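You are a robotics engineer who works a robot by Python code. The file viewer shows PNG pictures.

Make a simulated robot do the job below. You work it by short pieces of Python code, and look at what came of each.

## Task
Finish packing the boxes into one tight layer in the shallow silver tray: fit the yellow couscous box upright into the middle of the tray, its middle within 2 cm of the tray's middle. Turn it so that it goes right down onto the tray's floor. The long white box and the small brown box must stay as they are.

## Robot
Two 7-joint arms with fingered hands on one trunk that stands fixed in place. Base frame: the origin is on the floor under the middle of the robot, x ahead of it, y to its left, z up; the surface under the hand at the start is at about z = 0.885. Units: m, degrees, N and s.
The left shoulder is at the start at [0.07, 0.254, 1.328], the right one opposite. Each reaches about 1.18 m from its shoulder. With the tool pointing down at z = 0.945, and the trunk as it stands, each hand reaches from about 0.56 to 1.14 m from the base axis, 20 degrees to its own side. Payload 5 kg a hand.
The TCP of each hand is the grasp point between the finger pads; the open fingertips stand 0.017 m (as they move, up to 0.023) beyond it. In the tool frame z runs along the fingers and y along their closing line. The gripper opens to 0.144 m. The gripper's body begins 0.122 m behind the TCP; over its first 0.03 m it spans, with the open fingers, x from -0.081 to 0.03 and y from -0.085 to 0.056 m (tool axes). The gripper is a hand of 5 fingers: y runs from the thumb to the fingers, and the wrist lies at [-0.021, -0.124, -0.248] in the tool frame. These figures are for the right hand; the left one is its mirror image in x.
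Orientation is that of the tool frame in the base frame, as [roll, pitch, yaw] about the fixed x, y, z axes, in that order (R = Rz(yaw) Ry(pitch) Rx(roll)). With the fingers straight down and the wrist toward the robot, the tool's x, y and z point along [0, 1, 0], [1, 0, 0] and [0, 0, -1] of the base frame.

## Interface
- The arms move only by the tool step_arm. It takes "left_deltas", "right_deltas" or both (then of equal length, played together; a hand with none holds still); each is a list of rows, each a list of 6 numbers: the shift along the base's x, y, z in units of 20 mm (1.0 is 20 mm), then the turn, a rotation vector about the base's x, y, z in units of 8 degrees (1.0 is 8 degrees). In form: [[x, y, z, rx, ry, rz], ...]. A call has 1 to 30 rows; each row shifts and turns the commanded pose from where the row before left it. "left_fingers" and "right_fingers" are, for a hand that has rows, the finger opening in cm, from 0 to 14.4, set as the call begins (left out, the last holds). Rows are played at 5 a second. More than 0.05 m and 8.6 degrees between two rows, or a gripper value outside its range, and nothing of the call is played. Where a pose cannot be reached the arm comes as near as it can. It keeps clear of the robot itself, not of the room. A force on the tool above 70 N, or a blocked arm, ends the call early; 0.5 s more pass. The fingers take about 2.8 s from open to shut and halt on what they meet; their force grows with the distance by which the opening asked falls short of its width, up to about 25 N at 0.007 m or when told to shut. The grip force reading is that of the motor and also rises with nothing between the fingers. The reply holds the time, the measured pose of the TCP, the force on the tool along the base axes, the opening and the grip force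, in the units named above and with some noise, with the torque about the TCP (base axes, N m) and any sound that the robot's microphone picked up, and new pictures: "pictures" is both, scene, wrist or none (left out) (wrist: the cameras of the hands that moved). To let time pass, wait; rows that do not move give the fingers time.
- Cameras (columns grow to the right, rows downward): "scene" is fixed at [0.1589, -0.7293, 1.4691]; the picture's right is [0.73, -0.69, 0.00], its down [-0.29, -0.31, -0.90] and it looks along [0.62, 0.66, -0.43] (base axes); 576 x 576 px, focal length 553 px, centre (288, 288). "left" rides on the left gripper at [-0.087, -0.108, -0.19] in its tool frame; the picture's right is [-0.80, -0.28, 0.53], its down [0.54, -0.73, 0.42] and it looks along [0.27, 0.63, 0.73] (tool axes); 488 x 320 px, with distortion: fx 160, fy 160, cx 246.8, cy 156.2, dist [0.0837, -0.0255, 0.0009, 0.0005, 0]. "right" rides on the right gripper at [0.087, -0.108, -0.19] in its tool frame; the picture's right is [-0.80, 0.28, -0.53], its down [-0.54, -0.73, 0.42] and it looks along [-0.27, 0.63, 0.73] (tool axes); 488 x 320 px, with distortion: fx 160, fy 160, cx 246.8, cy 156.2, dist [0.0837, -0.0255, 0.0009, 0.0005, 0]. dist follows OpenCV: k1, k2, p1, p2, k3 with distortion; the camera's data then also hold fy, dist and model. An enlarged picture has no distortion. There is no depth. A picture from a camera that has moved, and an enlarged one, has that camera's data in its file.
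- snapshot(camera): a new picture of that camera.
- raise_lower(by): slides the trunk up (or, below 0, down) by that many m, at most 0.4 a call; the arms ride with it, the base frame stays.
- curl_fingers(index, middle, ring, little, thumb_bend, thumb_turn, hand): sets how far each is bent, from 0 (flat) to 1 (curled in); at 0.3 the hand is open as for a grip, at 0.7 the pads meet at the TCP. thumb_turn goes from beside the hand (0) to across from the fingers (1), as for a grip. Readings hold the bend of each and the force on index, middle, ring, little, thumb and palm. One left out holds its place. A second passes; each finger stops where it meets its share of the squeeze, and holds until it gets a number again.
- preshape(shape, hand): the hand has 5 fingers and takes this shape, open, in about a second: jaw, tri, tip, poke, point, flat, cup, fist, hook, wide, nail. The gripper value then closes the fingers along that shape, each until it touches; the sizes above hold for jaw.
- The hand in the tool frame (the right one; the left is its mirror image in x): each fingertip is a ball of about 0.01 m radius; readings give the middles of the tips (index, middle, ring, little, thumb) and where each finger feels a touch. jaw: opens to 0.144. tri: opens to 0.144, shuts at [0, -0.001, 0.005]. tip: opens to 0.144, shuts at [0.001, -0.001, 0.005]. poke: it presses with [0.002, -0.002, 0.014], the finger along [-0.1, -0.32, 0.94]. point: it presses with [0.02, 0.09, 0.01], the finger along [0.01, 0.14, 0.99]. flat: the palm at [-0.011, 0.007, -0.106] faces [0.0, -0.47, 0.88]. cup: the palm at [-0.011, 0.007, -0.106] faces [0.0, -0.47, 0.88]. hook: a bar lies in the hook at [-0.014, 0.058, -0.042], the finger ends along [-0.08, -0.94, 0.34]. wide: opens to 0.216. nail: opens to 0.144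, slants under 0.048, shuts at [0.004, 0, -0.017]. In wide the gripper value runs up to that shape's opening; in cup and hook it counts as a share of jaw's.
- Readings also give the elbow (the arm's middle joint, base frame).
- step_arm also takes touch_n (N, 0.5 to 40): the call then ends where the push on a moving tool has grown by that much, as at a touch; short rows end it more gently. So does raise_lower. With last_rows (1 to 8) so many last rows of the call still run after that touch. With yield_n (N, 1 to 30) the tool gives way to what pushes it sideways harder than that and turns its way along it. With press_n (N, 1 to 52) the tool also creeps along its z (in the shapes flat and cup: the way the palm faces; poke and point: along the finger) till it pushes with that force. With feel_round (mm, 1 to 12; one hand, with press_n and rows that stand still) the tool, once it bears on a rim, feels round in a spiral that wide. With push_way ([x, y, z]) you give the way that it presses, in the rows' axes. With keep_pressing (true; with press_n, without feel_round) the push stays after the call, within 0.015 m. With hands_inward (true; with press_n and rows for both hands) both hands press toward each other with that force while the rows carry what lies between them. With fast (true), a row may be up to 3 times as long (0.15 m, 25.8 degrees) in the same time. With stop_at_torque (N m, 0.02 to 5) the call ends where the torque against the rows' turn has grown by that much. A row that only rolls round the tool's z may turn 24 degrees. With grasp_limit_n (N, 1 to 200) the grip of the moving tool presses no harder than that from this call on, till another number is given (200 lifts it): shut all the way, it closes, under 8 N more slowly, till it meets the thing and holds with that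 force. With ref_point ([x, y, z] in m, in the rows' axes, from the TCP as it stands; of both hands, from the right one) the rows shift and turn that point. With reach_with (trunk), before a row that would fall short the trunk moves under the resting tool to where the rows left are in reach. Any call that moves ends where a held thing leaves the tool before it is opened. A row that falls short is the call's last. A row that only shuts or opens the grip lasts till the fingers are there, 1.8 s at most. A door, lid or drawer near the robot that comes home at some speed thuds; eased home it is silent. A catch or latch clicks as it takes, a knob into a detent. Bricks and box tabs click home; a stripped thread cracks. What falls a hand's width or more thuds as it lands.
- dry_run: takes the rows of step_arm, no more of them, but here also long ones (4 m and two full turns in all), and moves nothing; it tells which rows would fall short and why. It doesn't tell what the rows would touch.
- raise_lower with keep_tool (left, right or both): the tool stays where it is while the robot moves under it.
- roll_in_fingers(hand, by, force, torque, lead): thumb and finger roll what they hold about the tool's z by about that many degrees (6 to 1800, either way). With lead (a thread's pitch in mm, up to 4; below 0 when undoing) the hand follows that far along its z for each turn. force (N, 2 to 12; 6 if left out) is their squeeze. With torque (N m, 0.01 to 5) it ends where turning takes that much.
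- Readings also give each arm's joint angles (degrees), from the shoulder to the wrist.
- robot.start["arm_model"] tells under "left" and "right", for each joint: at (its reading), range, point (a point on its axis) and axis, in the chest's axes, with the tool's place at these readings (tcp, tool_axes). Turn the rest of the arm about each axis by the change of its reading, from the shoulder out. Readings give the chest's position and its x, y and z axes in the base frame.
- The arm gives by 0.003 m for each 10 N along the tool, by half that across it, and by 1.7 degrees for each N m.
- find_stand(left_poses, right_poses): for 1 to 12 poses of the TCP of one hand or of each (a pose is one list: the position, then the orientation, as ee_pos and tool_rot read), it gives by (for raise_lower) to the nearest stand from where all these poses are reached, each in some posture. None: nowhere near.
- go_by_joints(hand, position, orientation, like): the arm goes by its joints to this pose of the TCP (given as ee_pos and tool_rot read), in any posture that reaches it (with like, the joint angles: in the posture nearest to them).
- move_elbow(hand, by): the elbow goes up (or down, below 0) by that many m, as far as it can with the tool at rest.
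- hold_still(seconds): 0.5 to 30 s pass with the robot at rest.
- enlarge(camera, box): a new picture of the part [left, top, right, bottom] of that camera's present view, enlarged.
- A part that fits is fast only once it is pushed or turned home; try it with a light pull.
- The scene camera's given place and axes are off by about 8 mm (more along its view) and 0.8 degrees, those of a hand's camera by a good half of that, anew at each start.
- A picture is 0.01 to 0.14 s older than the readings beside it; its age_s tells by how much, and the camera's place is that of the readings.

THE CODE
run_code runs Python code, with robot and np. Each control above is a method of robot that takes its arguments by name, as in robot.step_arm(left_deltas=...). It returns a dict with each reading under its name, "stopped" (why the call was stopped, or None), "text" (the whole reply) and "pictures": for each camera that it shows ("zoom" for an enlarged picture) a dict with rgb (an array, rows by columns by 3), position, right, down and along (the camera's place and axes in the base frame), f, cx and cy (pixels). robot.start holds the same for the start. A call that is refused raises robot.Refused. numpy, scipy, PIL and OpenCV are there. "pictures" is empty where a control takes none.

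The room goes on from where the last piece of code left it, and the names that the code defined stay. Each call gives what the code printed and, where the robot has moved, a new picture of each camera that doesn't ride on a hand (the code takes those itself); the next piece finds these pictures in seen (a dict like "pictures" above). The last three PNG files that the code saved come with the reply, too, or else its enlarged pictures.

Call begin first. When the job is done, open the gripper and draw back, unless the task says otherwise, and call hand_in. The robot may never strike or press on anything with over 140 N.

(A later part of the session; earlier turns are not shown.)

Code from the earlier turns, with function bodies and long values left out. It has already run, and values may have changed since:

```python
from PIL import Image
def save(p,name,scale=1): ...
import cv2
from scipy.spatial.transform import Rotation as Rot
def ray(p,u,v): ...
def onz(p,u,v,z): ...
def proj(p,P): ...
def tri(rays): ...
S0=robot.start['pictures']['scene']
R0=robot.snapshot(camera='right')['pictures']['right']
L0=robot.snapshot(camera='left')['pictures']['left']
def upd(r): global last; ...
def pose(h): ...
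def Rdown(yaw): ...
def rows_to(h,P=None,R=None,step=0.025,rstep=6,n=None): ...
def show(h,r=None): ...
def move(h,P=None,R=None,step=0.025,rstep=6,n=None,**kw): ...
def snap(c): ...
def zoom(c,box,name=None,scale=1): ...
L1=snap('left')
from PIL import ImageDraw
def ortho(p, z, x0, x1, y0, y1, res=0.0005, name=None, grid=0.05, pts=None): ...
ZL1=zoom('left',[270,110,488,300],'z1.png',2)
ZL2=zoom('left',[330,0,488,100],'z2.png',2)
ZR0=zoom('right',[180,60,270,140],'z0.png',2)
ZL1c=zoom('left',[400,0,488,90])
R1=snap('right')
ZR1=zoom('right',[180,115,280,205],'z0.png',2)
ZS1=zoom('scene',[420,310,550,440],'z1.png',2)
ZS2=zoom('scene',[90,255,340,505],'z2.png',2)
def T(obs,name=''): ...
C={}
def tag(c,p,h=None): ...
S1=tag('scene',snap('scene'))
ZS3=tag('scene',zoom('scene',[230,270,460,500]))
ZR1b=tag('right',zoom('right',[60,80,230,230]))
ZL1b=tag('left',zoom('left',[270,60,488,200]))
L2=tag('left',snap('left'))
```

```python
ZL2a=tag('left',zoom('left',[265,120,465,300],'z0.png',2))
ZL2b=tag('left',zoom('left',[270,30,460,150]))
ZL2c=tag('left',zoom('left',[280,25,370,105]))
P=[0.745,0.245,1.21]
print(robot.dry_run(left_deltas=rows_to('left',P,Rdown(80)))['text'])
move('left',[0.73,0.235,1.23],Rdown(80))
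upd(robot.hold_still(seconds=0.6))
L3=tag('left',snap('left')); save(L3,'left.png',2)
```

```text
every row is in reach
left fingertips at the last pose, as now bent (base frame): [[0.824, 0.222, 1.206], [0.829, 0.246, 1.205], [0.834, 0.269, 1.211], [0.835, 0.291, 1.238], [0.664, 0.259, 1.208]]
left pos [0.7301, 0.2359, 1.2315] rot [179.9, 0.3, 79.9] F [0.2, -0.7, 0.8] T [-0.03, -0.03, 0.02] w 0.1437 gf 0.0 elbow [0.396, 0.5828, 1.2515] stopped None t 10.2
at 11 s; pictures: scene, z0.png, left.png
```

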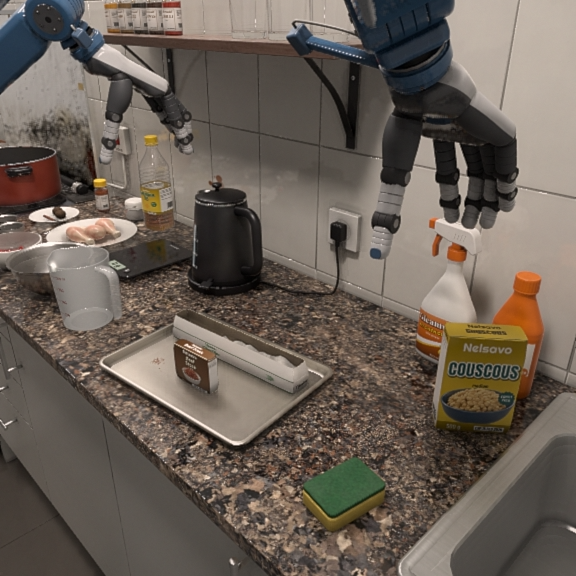

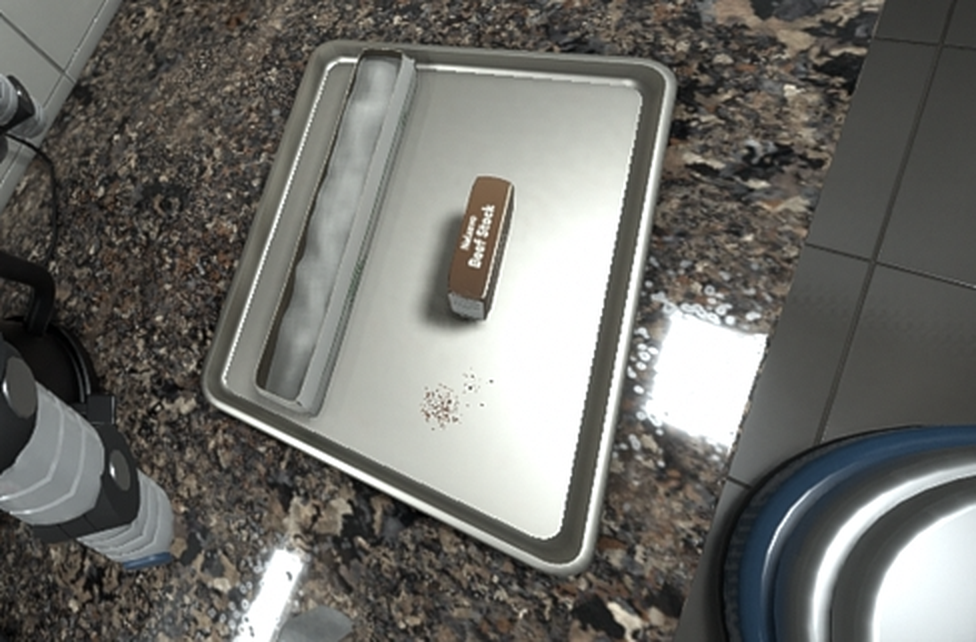

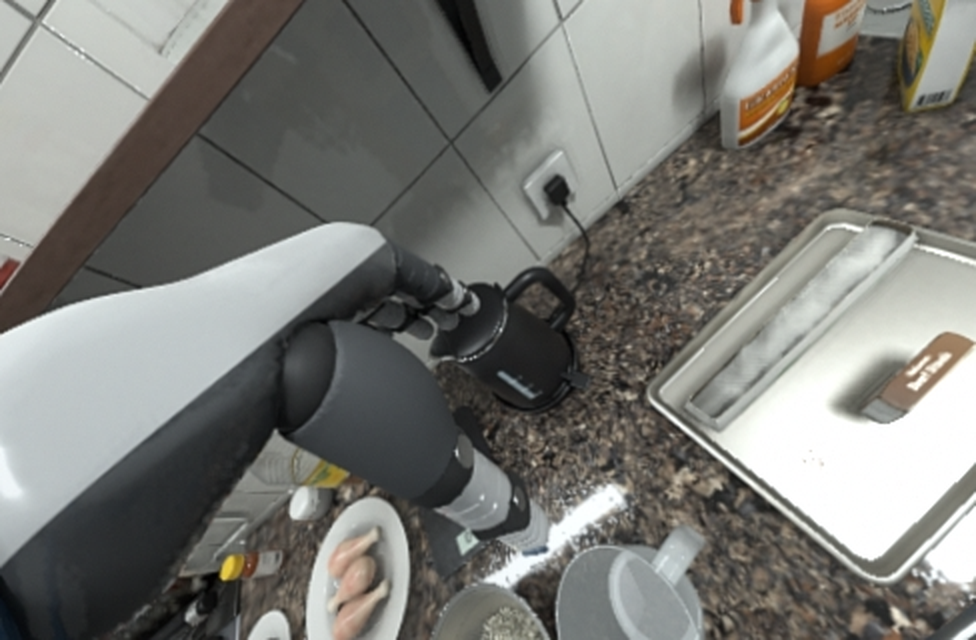

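```python
ZL3a=tag('left',zoom('left',[300,90,488,300]))
ZL3b=tag('left',zoom('left',[290,40,488,170]))
print(robot.dry_run(left_deltas=rows_to('left',[0.77,0.185,1.23],Rdown(55)))['text'])
move('left',[0.77,0.185,1.23],Rdown(55))
upd(robot.hold_still(seconds=0.6))
L4=tag('left',snap('left'))
ZL4a=tag('left',zoom('left',[290,100,488,290],'z0.png',2))
ZL4b=tag('left',zoom('left',[280,20,470,145]))
print(robot.dry_run(right_deltas=rows_to('right',[0.76,-0.46,1.22],Rdown(130)))['text'])
move('right',[0.76,-0.46,1.22],Rdown(130))
upd(robot.hold_still(seconds=0.6))
R2=tag('right',snap('right')); save(R2,'right.png',2)
```

```text
every row is in reach
left fingertips at the last pose, as now bent (base frame): [[0.832, 0.131, 1.224], [0.847, 0.151, 1.223], [0.861, 0.169, 1.229], [0.871, 0.189, 1.256], [0.702, 0.232, 1.226]]
left pos [0.7695, 0.1842, 1.2309] rot [-179.8, 0.2, 55.2] F [0.8, -0.5, 0.1] T [0.02, 0.0, 0.0] w 0.1437 gf 0.1 elbow [0.4279, 0.5437, 1.2472] stopped None t 12.7
every row is in reach
right fingertips at the last pose, as now bent (base frame): [[0.816, -0.4, 1.214], [0.833, -0.419, 1.213], [0.849, -0.435, 1.219], [0.861, -0.454, 1.245], [0.697, -0.512, 1.215]]
right pos [0.7608, -0.4575, 1.2198] rot [179.6, -0.1, 129.9] F [-0.5, 0.9, -0.2] T [-0.01, 0.0, 0.0] w 0.1438 gf 0.0 elbow [0.2509, -0.663, 1.4761] stopped None t 15.3
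at 16 s; pictures: scene, z0.png, right.png
```

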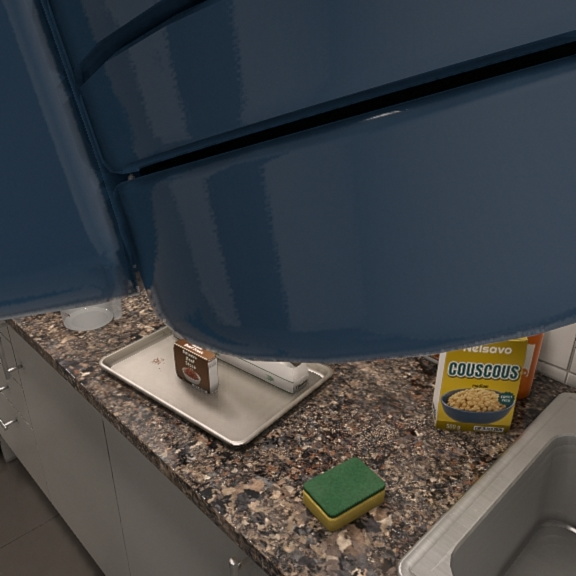

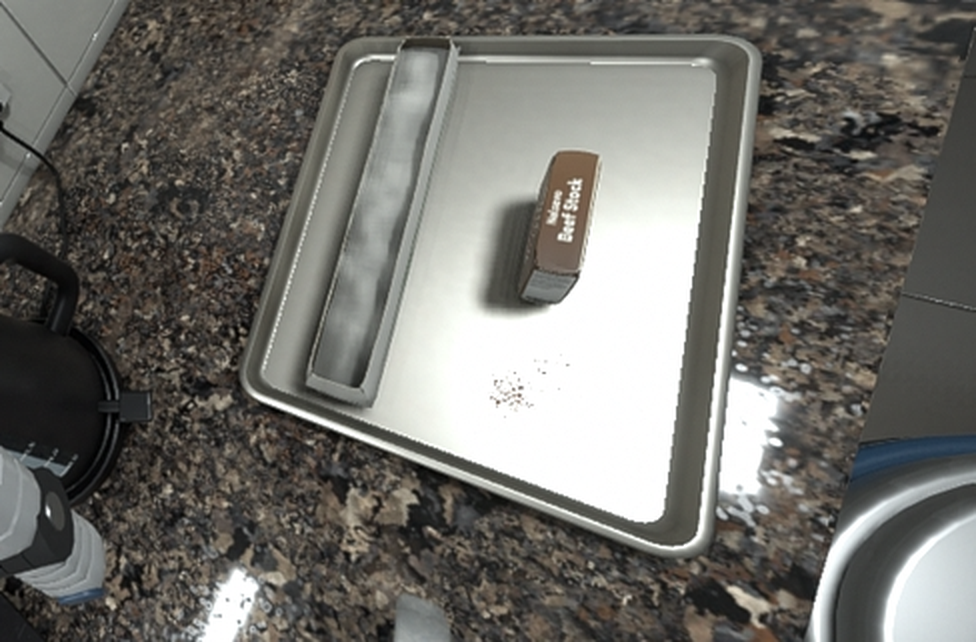

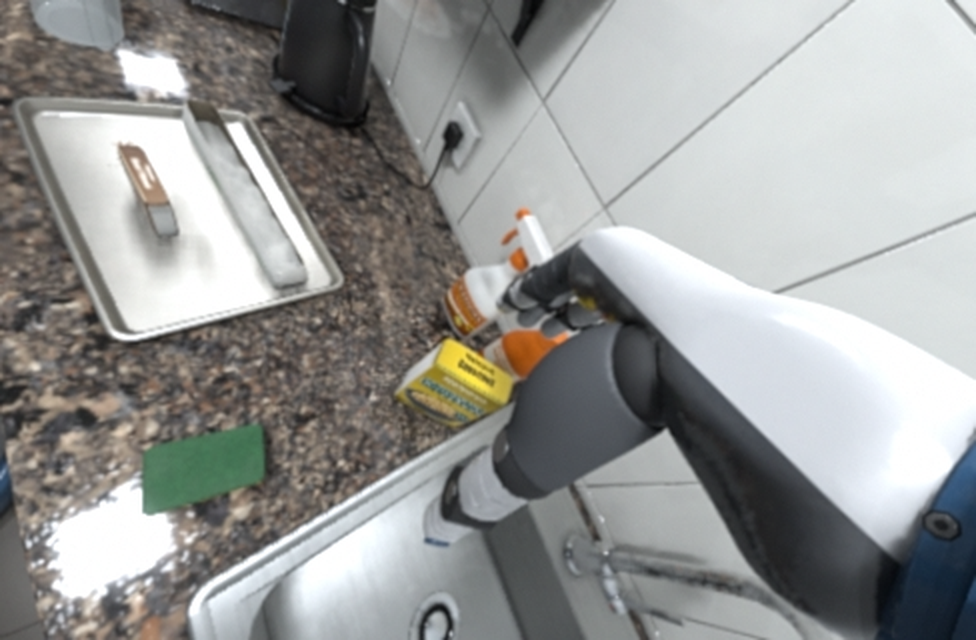

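```python
ZR2a=tag('right',zoom('right',[0,35,200,180],'z0.png',2))
ZR2b=tag('right',zoom('right',[60,130,240,270]))
ZR2c=tag('right',zoom('right',[185,140,295,220],'z1.png',2))
V=dict(S1=S1,ZS2=ZS2,ZS3=ZS3,R0=R0,R1=R1,R2=R2,ZR1=ZR1,ZR1b=ZR1b,ZR0=ZR0,ZR2a=ZR2a,ZR2b=ZR2b,ZR2c=ZR2c,L0=L0,L1=L1,L2=L2,L3=L3,L4=L4,ZL1=ZL1,ZL1b=ZL1b,ZL2a=ZL2a,ZL2b=ZL2b,ZL3a=ZL3a,ZL3b=ZL3b,ZL4a=ZL4a,ZL4b=ZL4b)
ims=[]
for k in V:
    I=ortho(V[k],0.885,0.42,1.1,-0.58,0.34,res=0.004,grid=0)
    ImageDraw.Draw(I).text((2,2),k,fill=(0,255,0)); ims.append(np.array(I))
W=np.vstack([np.hstack(ims[i*5:i*5+5]) for i in range(5)])
Image.fromarray(W).save('o1.png')
```

```text
at 16 s; pictures: z0.png, z1.png, o1.png
```

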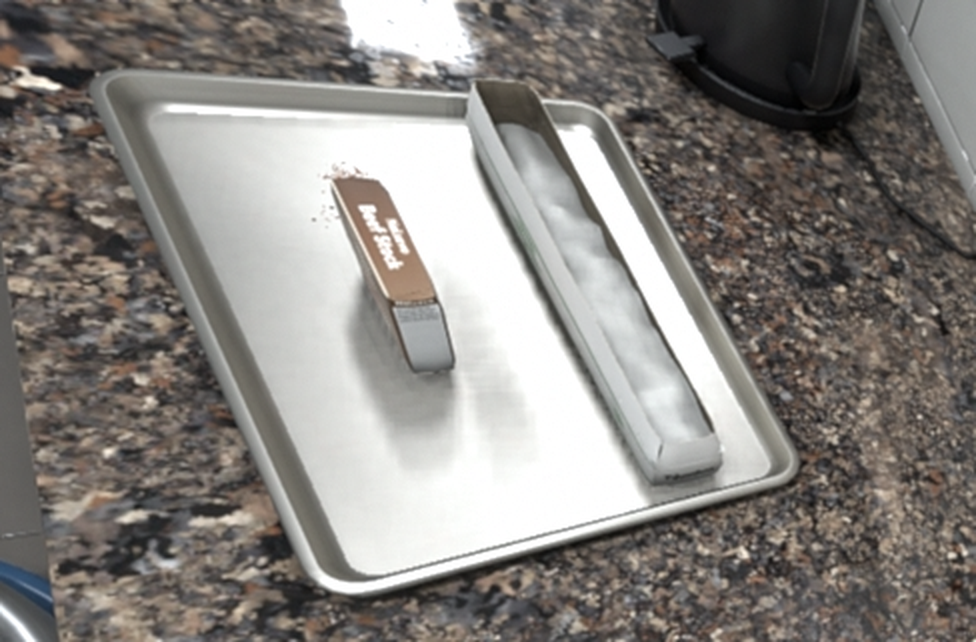

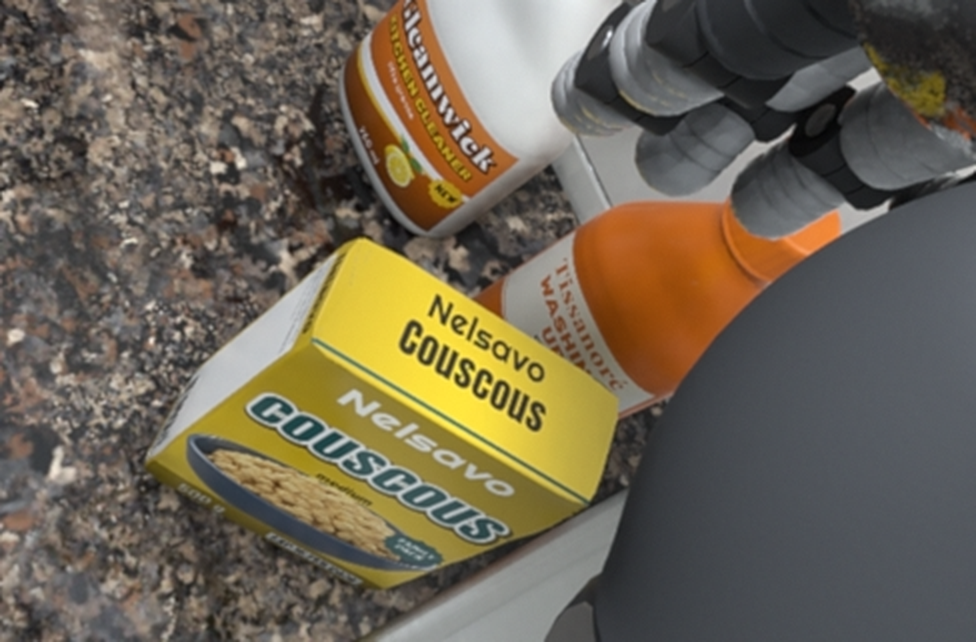

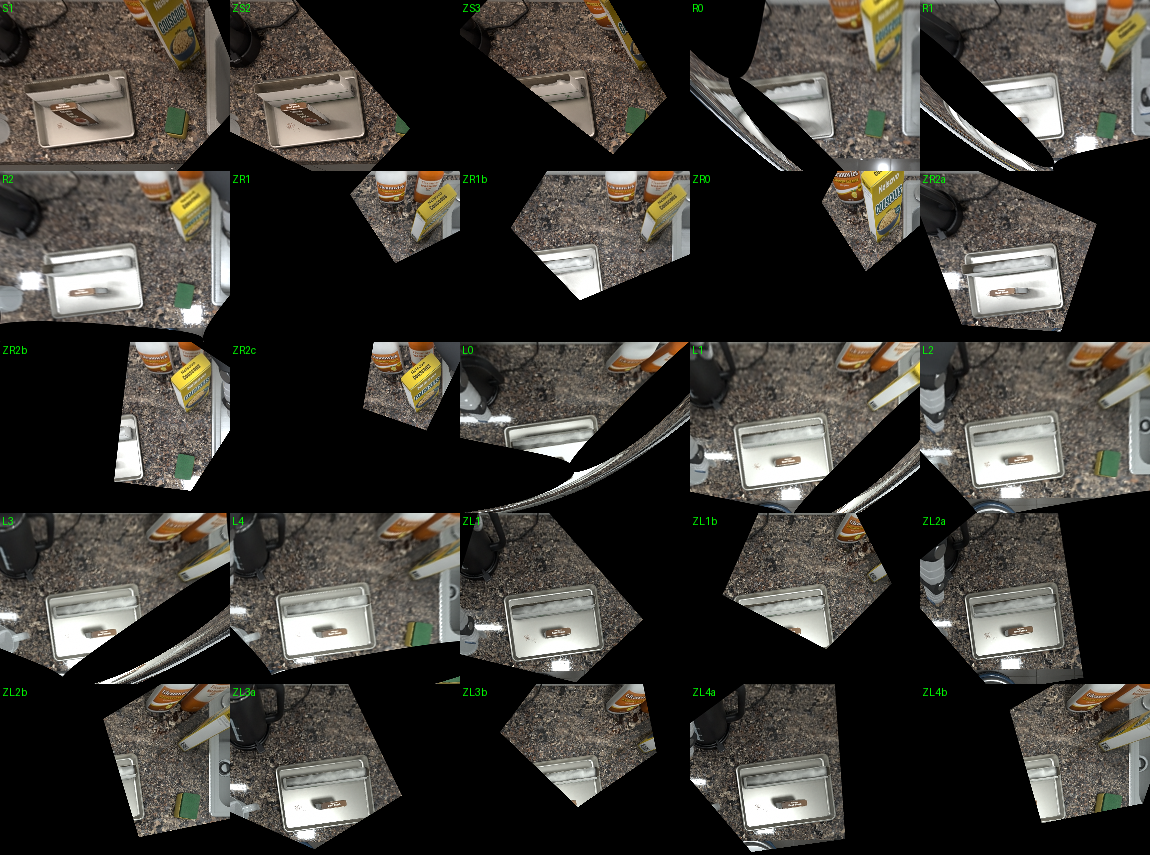

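```python
from scipy.optimize import least_squares
import itertools,time
X0,X1,Y0,Y1,RES=0.46,1.06,-0.52,0.34,0.001
def orthog(p,z=0.885):
    xs=np.arange(X1,X0,-RES); ys=np.arange(Y1,Y0,-RES)
    X,Y=np.meshgrid(xs,ys,indexing='ij')
    P=np.stack([X.ravel(),Y.ravel(),np.full(X.size,z)],1)
    uv=proj(p,P)
    d=P-p['position']; zc=d@p['along']; rr=np.hypot(d@p['right'],d@p['down'])/zc
    H,Wd=p['rgb'].shape[:2]
    m=((uv[:,0]>2)&(uv[:,0]<Wd-3)&(uv[:,1]>2)&(uv[:,1]<H-3)&(zc>0)&(rr<1.75)).reshape(X.shape)
    g=cv2.cvtColor(p['rgb'],cv2.COLOR_RGB2GRAY).astype(np.float32)
    im=cv2.remap(g,uv[:,0].reshape(X.shape).astype(np.float32),uv[:,1].reshape(X.shape).astype(np.float32),cv2.INTER_CUBIC)
    im=np.log(np.clip(im,0,255)+10)
    im=cv2.GaussianBlur(im,(0,0),1.3)-cv2.GaussianBlur(im,(0,0),8)
    # exclude tray and tall things
    ex=((X>0.49)&(X<0.83)&(Y>-0.235)&(Y<0.185))|((X>0.78)&(Y<-0.36))|((X>0.93)&(Y<-0.25))|((X>0.8)&(Y>0.16))|((X>0.53)&(X<0.67)&(Y<-0.34)&(Y>-0.46))|(X<0.475)
    return im,m&~ex
def match(Vd,hw=20,sr=30,stepg=30,thr=0.62):
    O={k:orthog(p) for k,p in Vd.items()}
    M=[]
    for a,b in itertools.combinations(Vd,2):
        if np.linalg.norm(Vd[a]['position']-Vd[b]['position'])<0.005: continue
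        A,ma=O[a];B,mb=O[b]
        for i in range(hw,A.shape[0]-hw,stepg):
            for j in range(hw,A.shape[1]-hw,stepg):
                if not(ma[i-hw:i+hw+1,j-hw:j+hw+1].all() and mb[i-hw:i+hw+1,j-hw:j+hw+1].all()): continue
                i0,j0=max(0,i-hw-sr),max(0,j-hw-sr)
                res=cv2.matchTemplate(B[i0:i+hw+sr+1,j0:j+hw+sr+1],A[i-hw:i+hw+1,j-hw:j+hw+1],cv2.TM_CCOEFF_NORMED)
                _,mx,_,(u,v)=cv2.minMaxLoc(res)
                if mx<thr or u in(0,res.shape[1]-1) or v in (0,res.shape[0]-1): continue
                du=0.5*(res[v,u-1]-res[v,u+1])/(res[v,u-1]-2*mx+res[v,u+1]); dv=0.5*(res[v-1,u]-res[v+1,u])/(res[v-1,u]-2*mx+res[v+1,u])
                Pa=np.array([X1-i*RES,Y1-j*RES,0.885]); Pb=np.array([X1-(i0+v+dv+hw)*RES,Y1-(j0+u+du+hw)*RES,0.885])
                M.append((a,b,Pa,Pb))
    return M
Vs={k:V[k] for k in ['ZS2','ZS3','S1','R0','R1','ZR1','ZR1b','ZR0','ZR2a','ZR2b','ZR2c','L0','ZL1','ZL1b','ZL2a','ZL2b','ZL3a','ZL3b','ZL4a','ZL4b']}
t=time.time();M=match(Vs);print(len(M),time.time()-t)
def axes(p): return np.stack([p['right'],p['down'],p['along']],1)
def solve(Vs,M,extra=None):
    keys=list(Vs);cams=['scene','left','right']
    ia=np.array([keys.index(m[0]) for m in M]);ib=np.array([keys.index(m[1]) for m in M])
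    pos=np.array([Vs[k]['position'] for k in keys]);Ax=np.array([axes(Vs[k]) for k in keys]);ci=np.array([cams.index(Vs[k]['cam']) for k in keys])
    da=np.einsum('nji,nj->ni',Ax[ia],np.array([m[2] for m in M])-pos[ia]);db=np.einsum('nji,nj->ni',Ax[ib],np.array([m[3] for m in M])-pos[ib])
    hand=(ci>0)*1.0
    def f(x):
        mo=x[:18].reshape(3,6);z=0.885+x[18];pv=x[19:].reshape(-1,6)*hand[:,None]
        o=pos+np.einsum('nij,nj->ni',Ax,mo[ci,:3]+pv[:,:3]);A=Ax@Rot.from_rotvec(mo[ci,3:]+pv[:,3:]).as_matrix()
        ra=np.einsum('nij,nj->ni',A[ia],da);rb=np.einsum('nij,nj->ni',A[ib],db)
        Pa=o[ia]+ra*((z-o[ia,2])/ra[:,2])[:,None];Pb=o[ib]+rb*((z-o[ib,2])/rb[:,2])[:,None]
        e=(Pa-Pb)[:,:2].ravel()/0.001
        e=np.sign(e)*np.sqrt(np.log1p(e**2))
        pr=np.concatenate([mo[0,:3]/0.008,mo[0,3:]/np.radians(0.8),mo[1:,:3].ravel()/0.004,mo[1:,3:].ravel()/np.radians(0.4),[x[18]/0.004],(x[19:].reshape(-1,6)/np.array([0.0005]*3+[np.radians(0.08)]*3)).ravel()])
        return np.concatenate([e,pr])
    s=least_squares(f,np.zeros(19+6*len(keys)),x_scale=0.003,max_nfev=60)
    e=s.fun[:2*len(M)]
    print('median res mm',np.median(np.abs(e)),'z',0.885+s.x[18])
    cov=np.linalg.inv(s.jac.T@s.jac);sd=np.sqrt(np.diag(cov))
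    mo=s.x[:18].reshape(3,6)
    for i,c in enumerate(cams): print(c,mo[i,:3]*1000,np.degrees(mo[i,3:]),'sd',sd[6*i:6*i+3]*1000,np.degrees(sd[6*i+3:6*i+6]))
    pv=s.x[19:].reshape(-1,6)
    print('per view rms',pv[:,:3].std()*1000,np.degrees(pv[:,3:].std()))
    return dict(zip(cams,mo)),dict(zip(keys,pv*hand[:,None])),0.885+s.x[18]
MO,PV,Z0=solve(Vs,M)
```

```text
6119 4.5160887241363525
median res mm 0.11327451429335333 z 0.8851223186028359
scene [6.9832 1.213  7.4119] [-0.6433  0.9031  0.1437] sd [1.3564 2.0633 1.7293] [0.0199 0.0783 0.0387]
left [ 6.1979 -3.0647  4.2665] [0.3197 0.8462 0.327 ] sd [1.3322 1.1152 1.7256] [0.0581 0.0511 0.0681]
right [ 1.4531 -6.7486 -3.2438] [-0.3372 -0.3347 -0.141 ] sd [1.378  1.1604 1.7265] [0.0585 0.0534 0.0717]
per view rms 0.31622353324807223 0.03966375305918416
at 16 s; pictures: none, as the robot has not moved
```

```python
def cor(p,key=None):
    if p.get('corrected'): return p
    m=MO[p['cam']].copy()
    if key is None:
        for k in PV:
            if Vs[k] is p: key=k
    if key is not None and key in PV: m=m+PV[key]
    A=axes(p);q=dict(p)
    q['position']=p['position']+A@m[:3];A2=A@Rot.from_rotvec(m[3:]).as_matrix()
    q['right'],q['down'],q['along']=A2.T;q['corrected']=True
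    return q
def T(obs,name='',s=2):
    P,e=tri([ray(cor(p),(u+0.5)/s-0.5,(v+0.5)/s-0.5) for p,u,v in obs]); print(name,P,np.round(np.array(e)*1000,1)); return P
C={}
C['TFL']=T([(ZR0,434,232),(ZR1,420,456),(ZS1,268,235),(ZL2,918,93),(ZR2c,310,340)],'TFL')
C['TFR']=T([(ZR0,697,289),(ZR1,642,424),(ZS1,955,272),(ZR2c,588,506)],'TFR')
C['TBL']=T([(ZR0,407,135),(ZR1,392,356),(ZS1,232,112),(ZL2,724,135),(ZR2c,358,237)],'TBL')
C['TBR']=T([(ZR0,668,203),(ZR1,616,336),(ZS1,884,146),(ZR2c,618,398)],'TBR')
C['BFL']=T([(ZR0,273,523),(ZR1,279,568),(ZS1,140,1045),(ZL2,724,495),(ZR2c,145,465)],'BFL')
C['BFR']=T([(ZS1,775,1090),(ZR2c,385,588)],'BFR')
print('BBL',onz(cor(ZL2),591/2,500/2,0.886))
print('brown')
B={}
B['fl']=T([(ZS2,387,407),(ZL1,443,379),(ZR2a,333,181),(ZL4a,579,273),(ZL2a,484,301)],'front left top')
B['fr']=T([(ZS2,545,486),(ZL1,567,303),(ZR2a,390,301),(ZL4a,601,154),(ZL2a,515,183)],'front right top')
B['bl']=T([(ZS2,423,386),(ZL1,418,349),(ZR2a,377,180),(ZL4a,533,268),(ZL2a,448,290)],'back left top')
B['br']=T([(ZS2,580,462),(ZL1,537,272),(ZR2a,437,298),(ZL4a,555,152),(ZL2a,477,177)],'back right top')
print('white')
Wt={}
Wt['fl']=T([(ZS2,393,274),(ZL1,227,346),(ZR2a,473,81),(ZL4a,362,388),(ZL2a,297,401)],'front left top')
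Wt['fr']=T([(ZS2,937,521),(ZL1,566,107),(ZR2a,661,445),(ZL4a,453,40),(ZL2a,403,53)],'front right top')
Wt['frb']=T([(ZS2,937,638),(ZL1,573,130),(ZR2a,653,484)],'front right bot')
Wt['bl']=T([(ZS2,450,249),(ZL1,203,317),(ZR2a,526,83),(ZL4a,311,372),(ZL2a,256,385)],'back left top')
Wt['br']=T([(ZS2,990,485),(ZL1,524,84),(ZR2a,714,432),(ZL4a,402,39),(ZL2a,360,50)],'back right top')
ZL4c=tag('left',zoom('left',[340,135,430,200],'z0.png',2))
ortho(cor(ZL4a),0.908,0.48,0.84,-0.26,0.2,res=0.0004,name='o1.png')
ortho(cor(ZR2a),0.908,0.48,0.84,-0.26,0.2,res=0.0004,name='o2.png')
```

```text
TFL [ 0.8173 -0.4029  1.0529] [0.3 0.6 0.2 0.  0.8]
TFR [ 0.8868 -0.4862  1.0529] [0.4 0.1 0.2 0.2]
TBL [ 0.8486 -0.3765  1.053 ] [0.9 0.8 0.8 0.3 1.2]
TBR [ 0.9185 -0.4599  1.0532] [0.6 0.6 0.4 0.7]
BFL [ 0.8163 -0.4032  0.8862] [0.4 1.2 0.2 1.  1.3]
BFR [ 0.894  -0.4874  0.8819] [2.8 2.8]
BBL [ 0.8485 -0.3775  0.886 ]
brown
front left top [ 0.5992 -0.0077  0.9583] [1.1 1.5 1.2 1.  0.8]
front right top [ 0.6088 -0.0907  0.9582] [2.3 2.5 1.1 0.8 1.2]
back left top [ 0.6187 -0.0049  0.9582] [0.5 0.7 0.4 1.1 0.3]
back right top [ 0.6292 -0.0881  0.9581] [0.5 1.4 0.1 0.8 0.7]
white
front left top [0.679  0.1079 0.9394] [0.4 1.9 0.5 1.3 0.9]
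front right top [ 0.7152 -0.1845  0.9381] [1.5 0.5 1.1 1.4 0.6]
front right bot [ 0.7108 -0.1921  0.8964] [2.2 2.2 1.2]
back left top [0.7098 0.1133 0.9386] [1.8 0.9 1.1 0.6 1.2]
back right top [ 0.7478 -0.1802  0.9379] [0.5 2.1 1.  1.2 1.6]
at 16 s; pictures: z0.png, o1.png, o2.png
```

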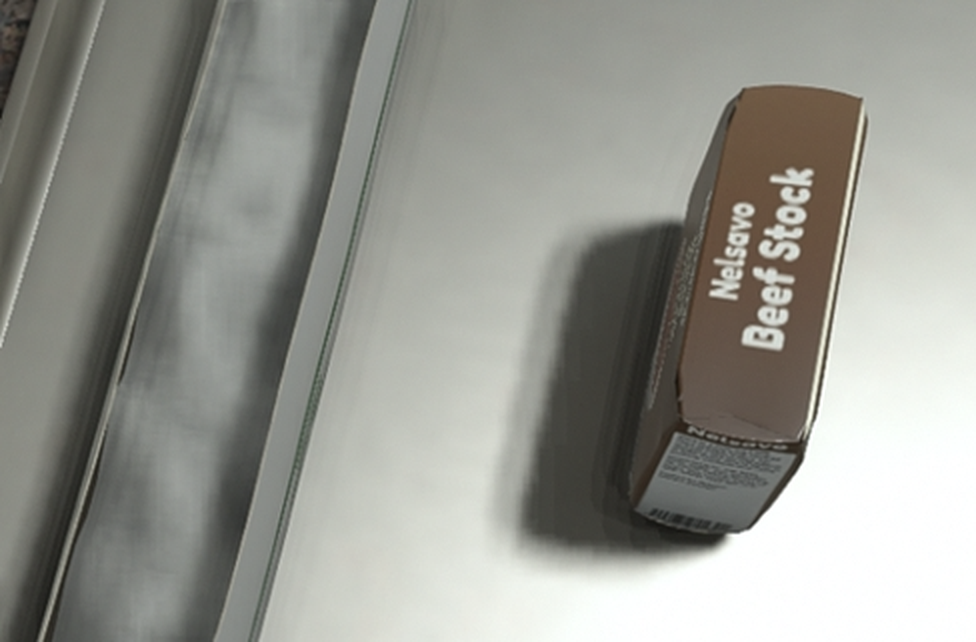

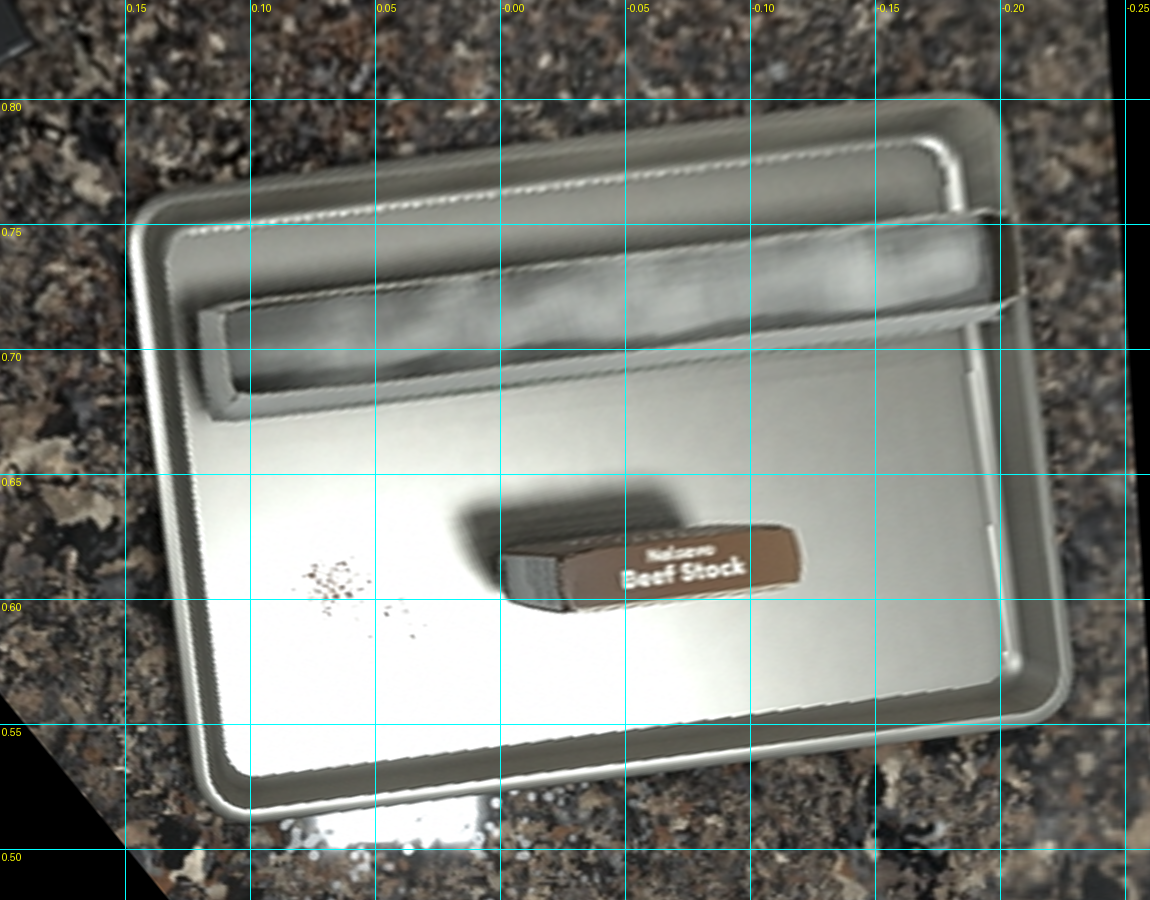

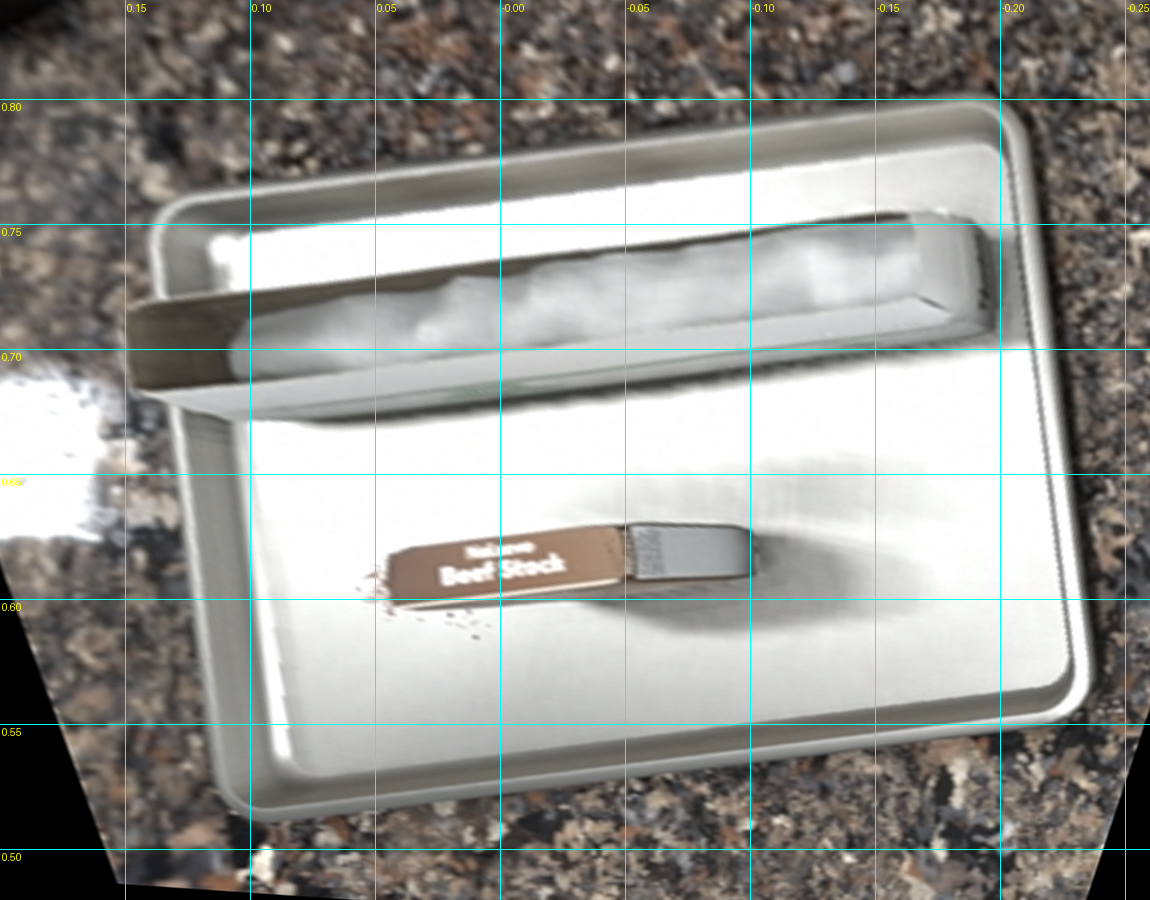

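```python
T([(ZR0,352,170),(ZR1,345,224),(ZR2c,443,192)],'spray NEW')
T([(ZR0,289,170),(ZR1,291,220),(ZR2c,398,165)],'spray lemon')
T([(ZR1,664,126),(S1,1056,550),(L2,556,80)],'orange cap')
T([(S1,866,446),(R1,425,170),(R2,523,213)],'nozzle')
T([(S1,958,484),(R1,474,212),(R0,470,35)],'spray head rear')
T([(ZR1,497,299),(ZL2,497,215)],'citrus')
T([(ZR1,482,210),(ZL2,407,182),(ZR2c,577,232)],'orange label TL')
# tray rim fit
def drawpts(p,Ps,name,scale=2,closed=True,extra=None):
    I=Image.fromarray(p['rgb']).resize((p['rgb'].shape[1]*scale,p['rgb'].shape[0]*scale),Image.LANCZOS);d=ImageDraw.Draw(I)
    for P,col in Ps:
        uv=(proj(cor(p),P)+0.5)*scale-0.5
        pts=[tuple(x) for x in uv]
        d.line(pts+([pts[0]] if closed else []),fill=col,width=1)
    I.save(name);return I
a=np.radians(7.0);U=np.array([np.cos(a),np.sin(a),0]);Vv=np.array([-np.sin(a),np.cos(a),0]);Z=np.array([0,0,1.])
# outer silhouette points of the rim, in ZL4a and ZR2a
for z in (0.905,0.91,0.915):
    print(z)
    for nm,p,pts in (('L',ZL4a,dict(front=(741,260),back=(290,210),left=(470,480),right=(550,35))),('R',ZR2a,dict(front=(197,340),back=(700,280),left=(330,80),right=(560,543)))):
        o={k:onz(cor(p),u/2,v/2,z) for k,(u,v) in pts.items()}
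        print(nm,np.array([o['front']@U,o['back']@U,o['left']@Vv,o['right']@Vv]))
tc=np.array([0.6563,-0.044,0])
def rect(c,hu,hv,z,U=U,Vv=Vv): return np.array([c*[1,1,0]+su*hu*U+sv*hv*Vv+z*Z for su,sv in((1,1),(1,-1),(-1,-1),(-1,1))])
drawpts(ZL4a,[(rect(tc,0.125,0.175,0.91),'red'),(rect(tc+0.002*U,0.022,0.055,0.888),'blue')],'o1.png')
drawpts(ZS2,[(rect(tc,0.125,0.175,0.91),'red'),(rect(tc+0.002*U,0.022,0.055,0.888),'blue')],'o2.png')
```

```text
spray NEW [ 0.9758 -0.3413  0.9324] [0.3 0.3 0.4]
spray lemon [ 0.9721 -0.3176  0.9137] [0.3 0.2 0.3]
orange cap [ 0.9962 -0.4268  1.1016] [0.  0.6 0.6]
nozzle [ 0.9962 -0.2483  1.145 ] [1.5 1.1 1.8]
spray head rear [ 1.0068 -0.333   1.1317] [2.9 0.8 2.2]
citrus [ 0.9711 -0.4274  0.9563] [1. 1.]
orange label TL [ 0.9835 -0.3903  0.9967] [0.4 0.1 0.3]
0.905
L [ 0.5186  0.7735  0.0553 -0.2987]
R [ 0.5178  0.7744  0.0545 -0.304 ]
0.91
L [ 0.5198  0.7722  0.0556 -0.2949]
R [ 0.5182  0.7723  0.0488 -0.3062]
0.915
L [ 0.5211  0.771   0.056  -0.2911]
R [ 0.5186  0.7702  0.043  -0.3084]
at 16 s; pictures: o1.png, o2.png
```

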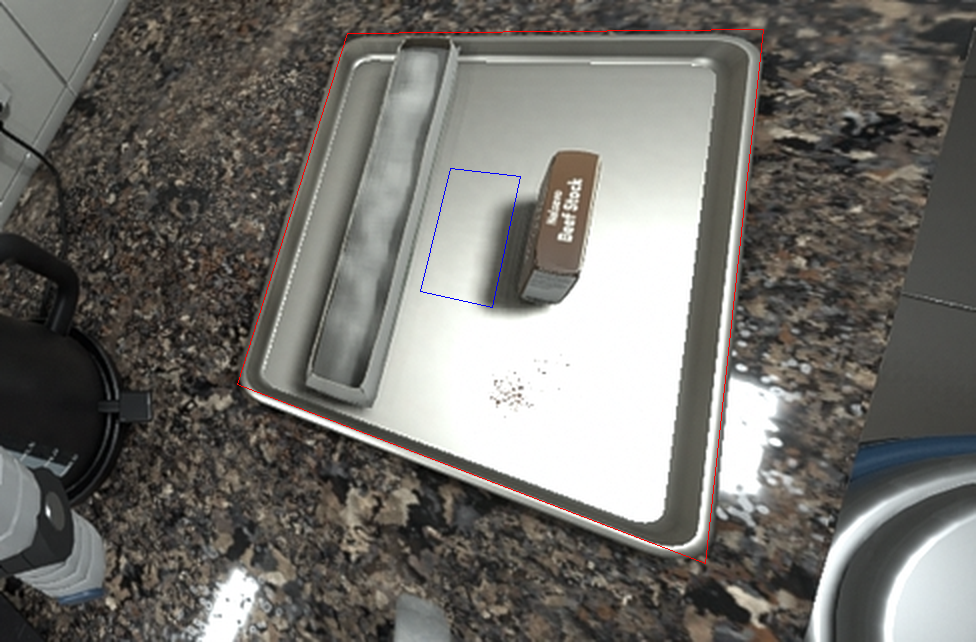

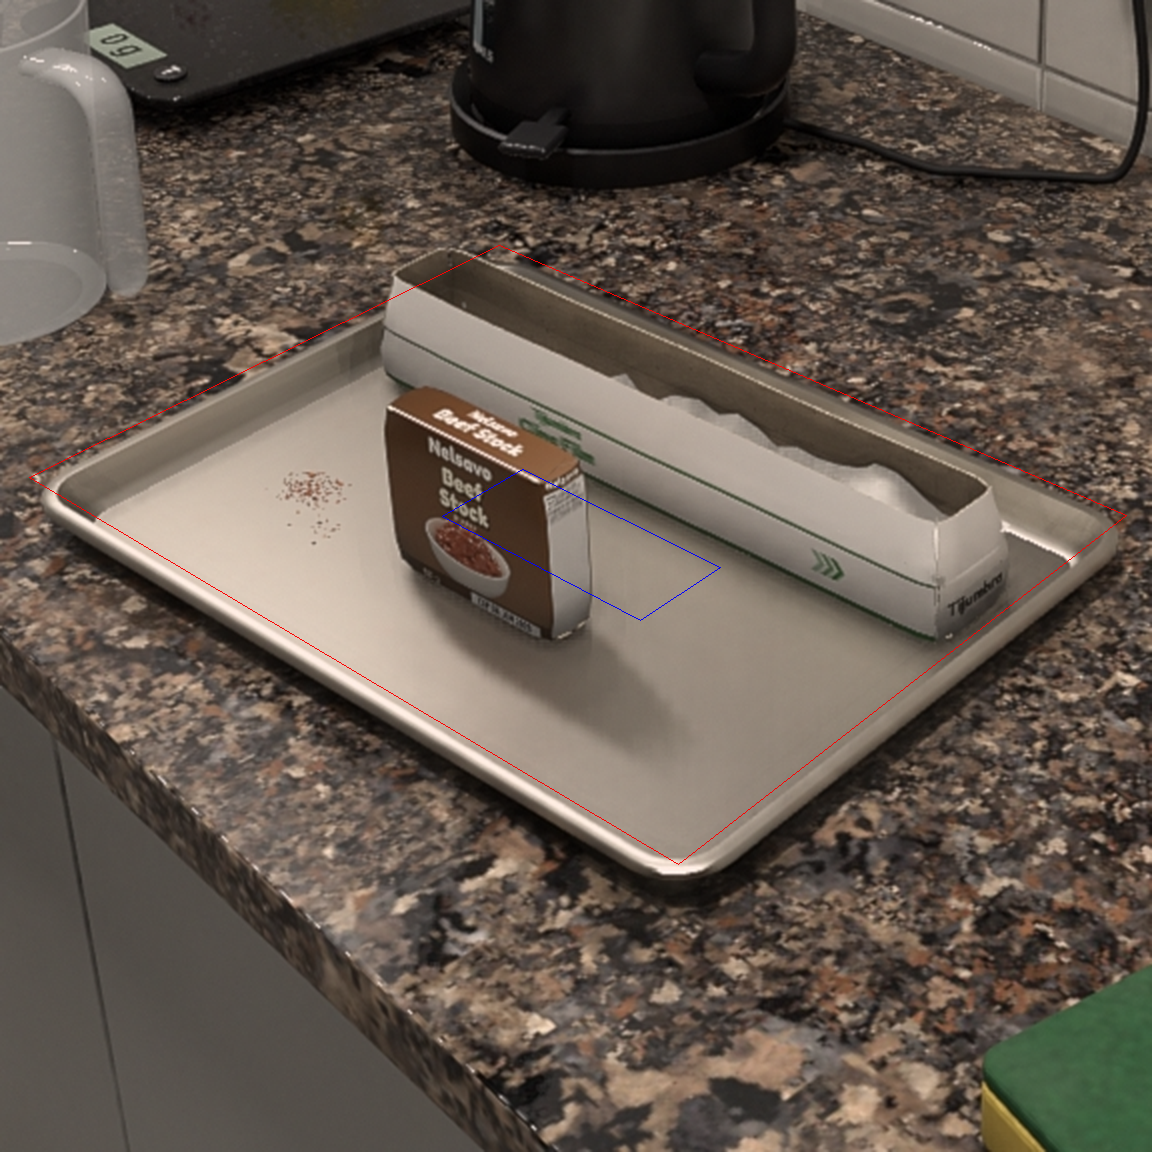

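```python
print('tap base',onz(cor(R2),578/2,555/2,0.89),onz(cor(L2),645/2,55/2,0.89))
for q in ((730,207),(750,235),(690,213)):
    o,d=ray(cor(R0),q[0]/2,q[1]/2); print([o+d*(y-o[1])/d[1] for y in (-0.65,-0.7,-0.75)])
cc=(C['TFL']+C['TFR']+C['TBL']+C['TBR'])/4
wd=(C['TFR']-C['TFL']+C['TBR']-C['TBL'])/2; print(cc,np.linalg.norm(wd),np.degrees(np.arctan2(wd[1],wd[0])))
GY=np.degrees(np.arctan2(wd[1],wd[0]))+180
RG=Rdown(GY);tx,ty,tz=RG.as_matrix().T
G=cc+0.006*tx; G[2]=1.015
H=G.copy();H[2]=1.16
print(G,tx,ty)
print(robot.dry_run(right_deltas=rows_to('right',H,RG)+[[0,0,-1,0,0,0]]*7)['text'])
r=move('right',H,RG,step=0.012,right_fingers=8.0)
r=upd(robot.hold_still(seconds=0.6));print(r['text'])
R3=tag('right',snap('right')); save(R3,'right.png',2)
ZL4d=tag('left',zoom('left',[270,0,390,110],'z0.png',2))
```

```text
tap base [ 1.0173 -0.7742  0.89  ] [ 1.0183 -0.7667  0.89  ]
[array([ 0.7761, -0.65  ,  1.2614]), array([ 0.8562, -0.7   ,  1.2441]), array([ 0.9362, -0.75  ,  1.2268])]
[array([ 0.7236, -0.65  ,  1.269 ]), array([ 0.7909, -0.7   ,  1.2535]), array([ 0.8581, -0.75  ,  1.238 ])]
[array([ 0.8075, -0.65  ,  1.2273]), array([ 0.8953, -0.7   ,  1.2016]), array([ 0.9831, -0.75  ,  1.176 ])]
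[ 0.8678 -0.4314  1.053 ] 0.10866938329941266 -50.078260306026614
[ 0.8639 -0.4268  1.015 ] [-0.6417  0.7669  0.    ] [0.7669 0.6417 0.    ]
every row is in reach
right fingertips at the last pose, as now bent (base frame): [[0.919, -0.369, 1.014], [0.936, -0.388, 1.013], [0.951, -0.405, 1.019], [0.963, -0.423, 1.045], [0.799, -0.481, 1.016]]
right pos [0.8618, -0.4294, 1.1602] rot [-179.8, -0.2, 130.1] F [-0.4, -0.5, -0.4] T [0.01, -0.02, 0.01] w 0.0803 gf 0.1 elbow [0.3478, -0.6017, 1.4686] stopped None t 19.0
clock: 19.6
left_ee_pos: [0.7687, 0.1843, 1.2294]
left_tool_rot: [-179.8, 0.2, 55.2]
left_force: [-0.4, -0.5, -0.1]
left_mean force: [-0.13, -0.19, -0.14]
left_ft_torque: [0.02, -0.02, 0.01]
left_width: 0.1437
left_finger_force: 0.1
left_shape: jaw
left_bend: [0.3, 0.3, 0.3, 0.3, 0.3, 0.97]
left_finger forces: [0.0, 0.0, 0.1, 0.1, 0.0, 0.0]
left_fingertips: [[-0.0093, 0.0817, 0.0048], [0.0164, 0.0814, 0.007], [0.0387, 0.0833, -0.0004], [0.06, 0.0803, -0.0268], [-0.0002, -0.0832, 0.0024]]
left_joint angles: [73.4, 41.5, -46.6, 102.1, 71.6, -88.2, 15.6]
left_elbow: [0.4289, 0.5443, 1.2435]
right_ee_pos: [0.8616, -0.4295, 1.1606]
right_tool_rot: [-179.8, -0.2, 130.1]
right_force: [0.0, -0.1, 0.2]
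right_mean force: [0.14, 0.03, 0.12]
right_ft_torque: [-0.02, 0.01, -0.02]
right_width: 0.0803
right_finger_force: 0.1
right_shape: jaw
right_bend: [0.48, 0.48, 0.48, 0.48, 0.48, 1.0]
right_finger forces: [0.1, 0.1, 0.0, 0.0, 0.0, 0.0]
right_fingertips: [[0.0088, 0.0508, 0.0061], [-0.0154, 0.0503, 0.0057], [-0.0394, 0.0512, -0.0003], [-0.0606, 0.0544, -0.0166], [0.0004, -0.051, 0.0042]]
right_joint angles: [-59.2, 128.6, 49.8, 74.8, 132.0, -48.3, -34.0]
right_elbow: [0.3478, -0.6017, 1.4686]
trunk travel left (down, up): [-0.425, 0.515]
chest position: [0.009, -0.0024, 1.3278]
chest axes: [[1.0, 0.0, -0.0064], [0.0, 1.0, 0.0008], [0.0064, -0.0008, 1.0]]
at 20 s; pictures: scene, right.png, z0.png
```

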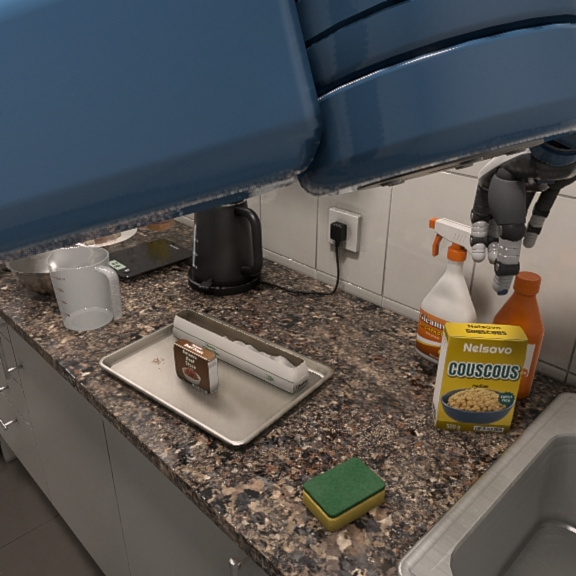

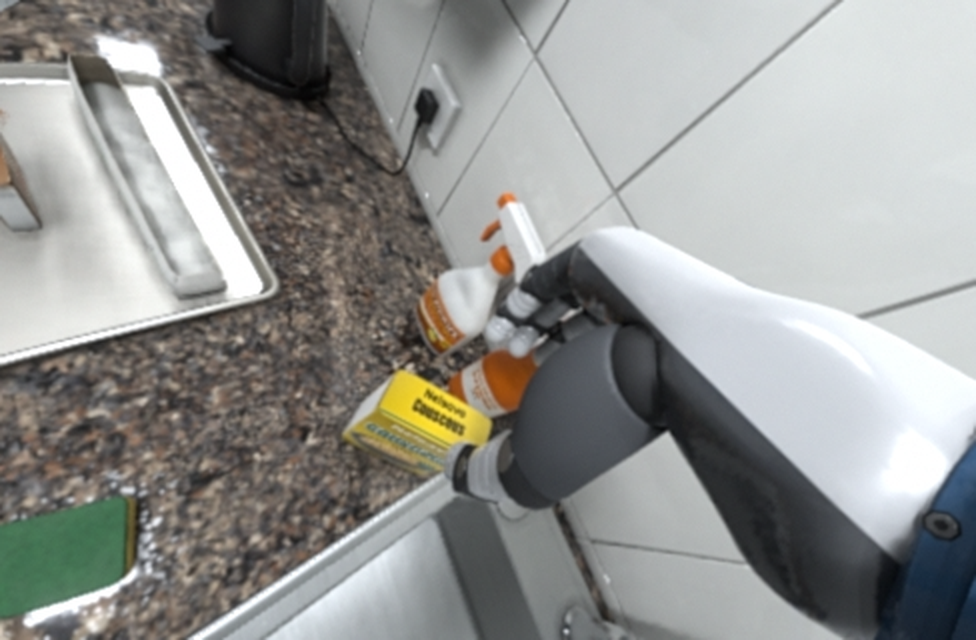

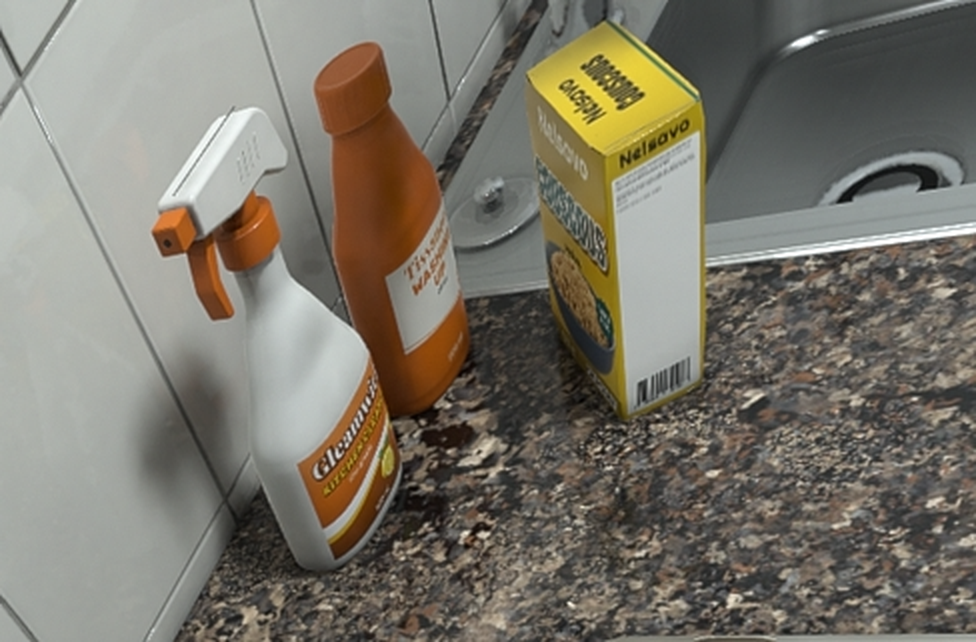

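```python
RP=Rdown(97.0)
gapc=0.648*U-0.1235*Vv
Pp=gapc+0.006*Vv; Pp[2]=1.018
p0,_=pose('right')
rows=[list((G-p0)/0.02/4)+[0,0,0]]*4+[[0,0,2,0,0,0]]*3
d=(Pp+[0,0,0.12])-(G+[0,0,0.12])
rows+=[list(d/0.02/12)+[0,0,(97-GY)/8/12]]*12+[[0,0,-2,0,0,0]]*3
print(robot.dry_run(right_deltas=rows)['text'])
H2=G.copy();H2[2]=1.085
r=move('right',H2,RG,step=0.008,touch_n=4)
r=upd(robot.hold_still(seconds=0.6));show('right')
R4=tag('right',snap('right'))
ZR4=tag('right',zoom('right',[150,130,330,270],'z1.png',2))
ZL4e=tag('left',zoom('left',[270,0,390,80],'z0.png',2))
ZS4=tag('scene',zoom('scene',[400,200,576,440],'z2.png',1.5))
```

```text
right hand would fall short: row 20, 21, 22 (row 20: joint 1, 2 at its end (1 is at the shoulder); short by 0.011 m and 0.0 degrees; another posture of the arm reaches the last pose; with reach_with the robot looks for a place from which the rows are in reach)
right fingertips at the last pose, as now bent (base frame): [[0.707, -0.023, 1.011], [0.71, -0.045, 1.011], [0.714, -0.069, 1.017], [0.72, -0.091, 1.034], [0.608, -0.043, 1.013]]
right pos [0.8655, -0.4262, 1.0842] rot [179.7, 0.2, 130.1] F [0.5, -0.9, 0.1] T [-0.01, 0.01, -0.04] w 0.0803 gf 0.1 elbow [0.3629, -0.6026, 1.4465] stopped None t 23.1
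right pos [0.8647, -0.425, 1.0843] rot [179.7, 0.3, 130.1] F [0.5, 0.1, -0.1] T [0.0, 0.0, 0.0] w 0.0803 gf 0.0 elbow [0.3614, -0.6053, 1.4489] stopped None t 23.7
at 24 s; pictures: scene, z1.png, z0.png, z2.png
```

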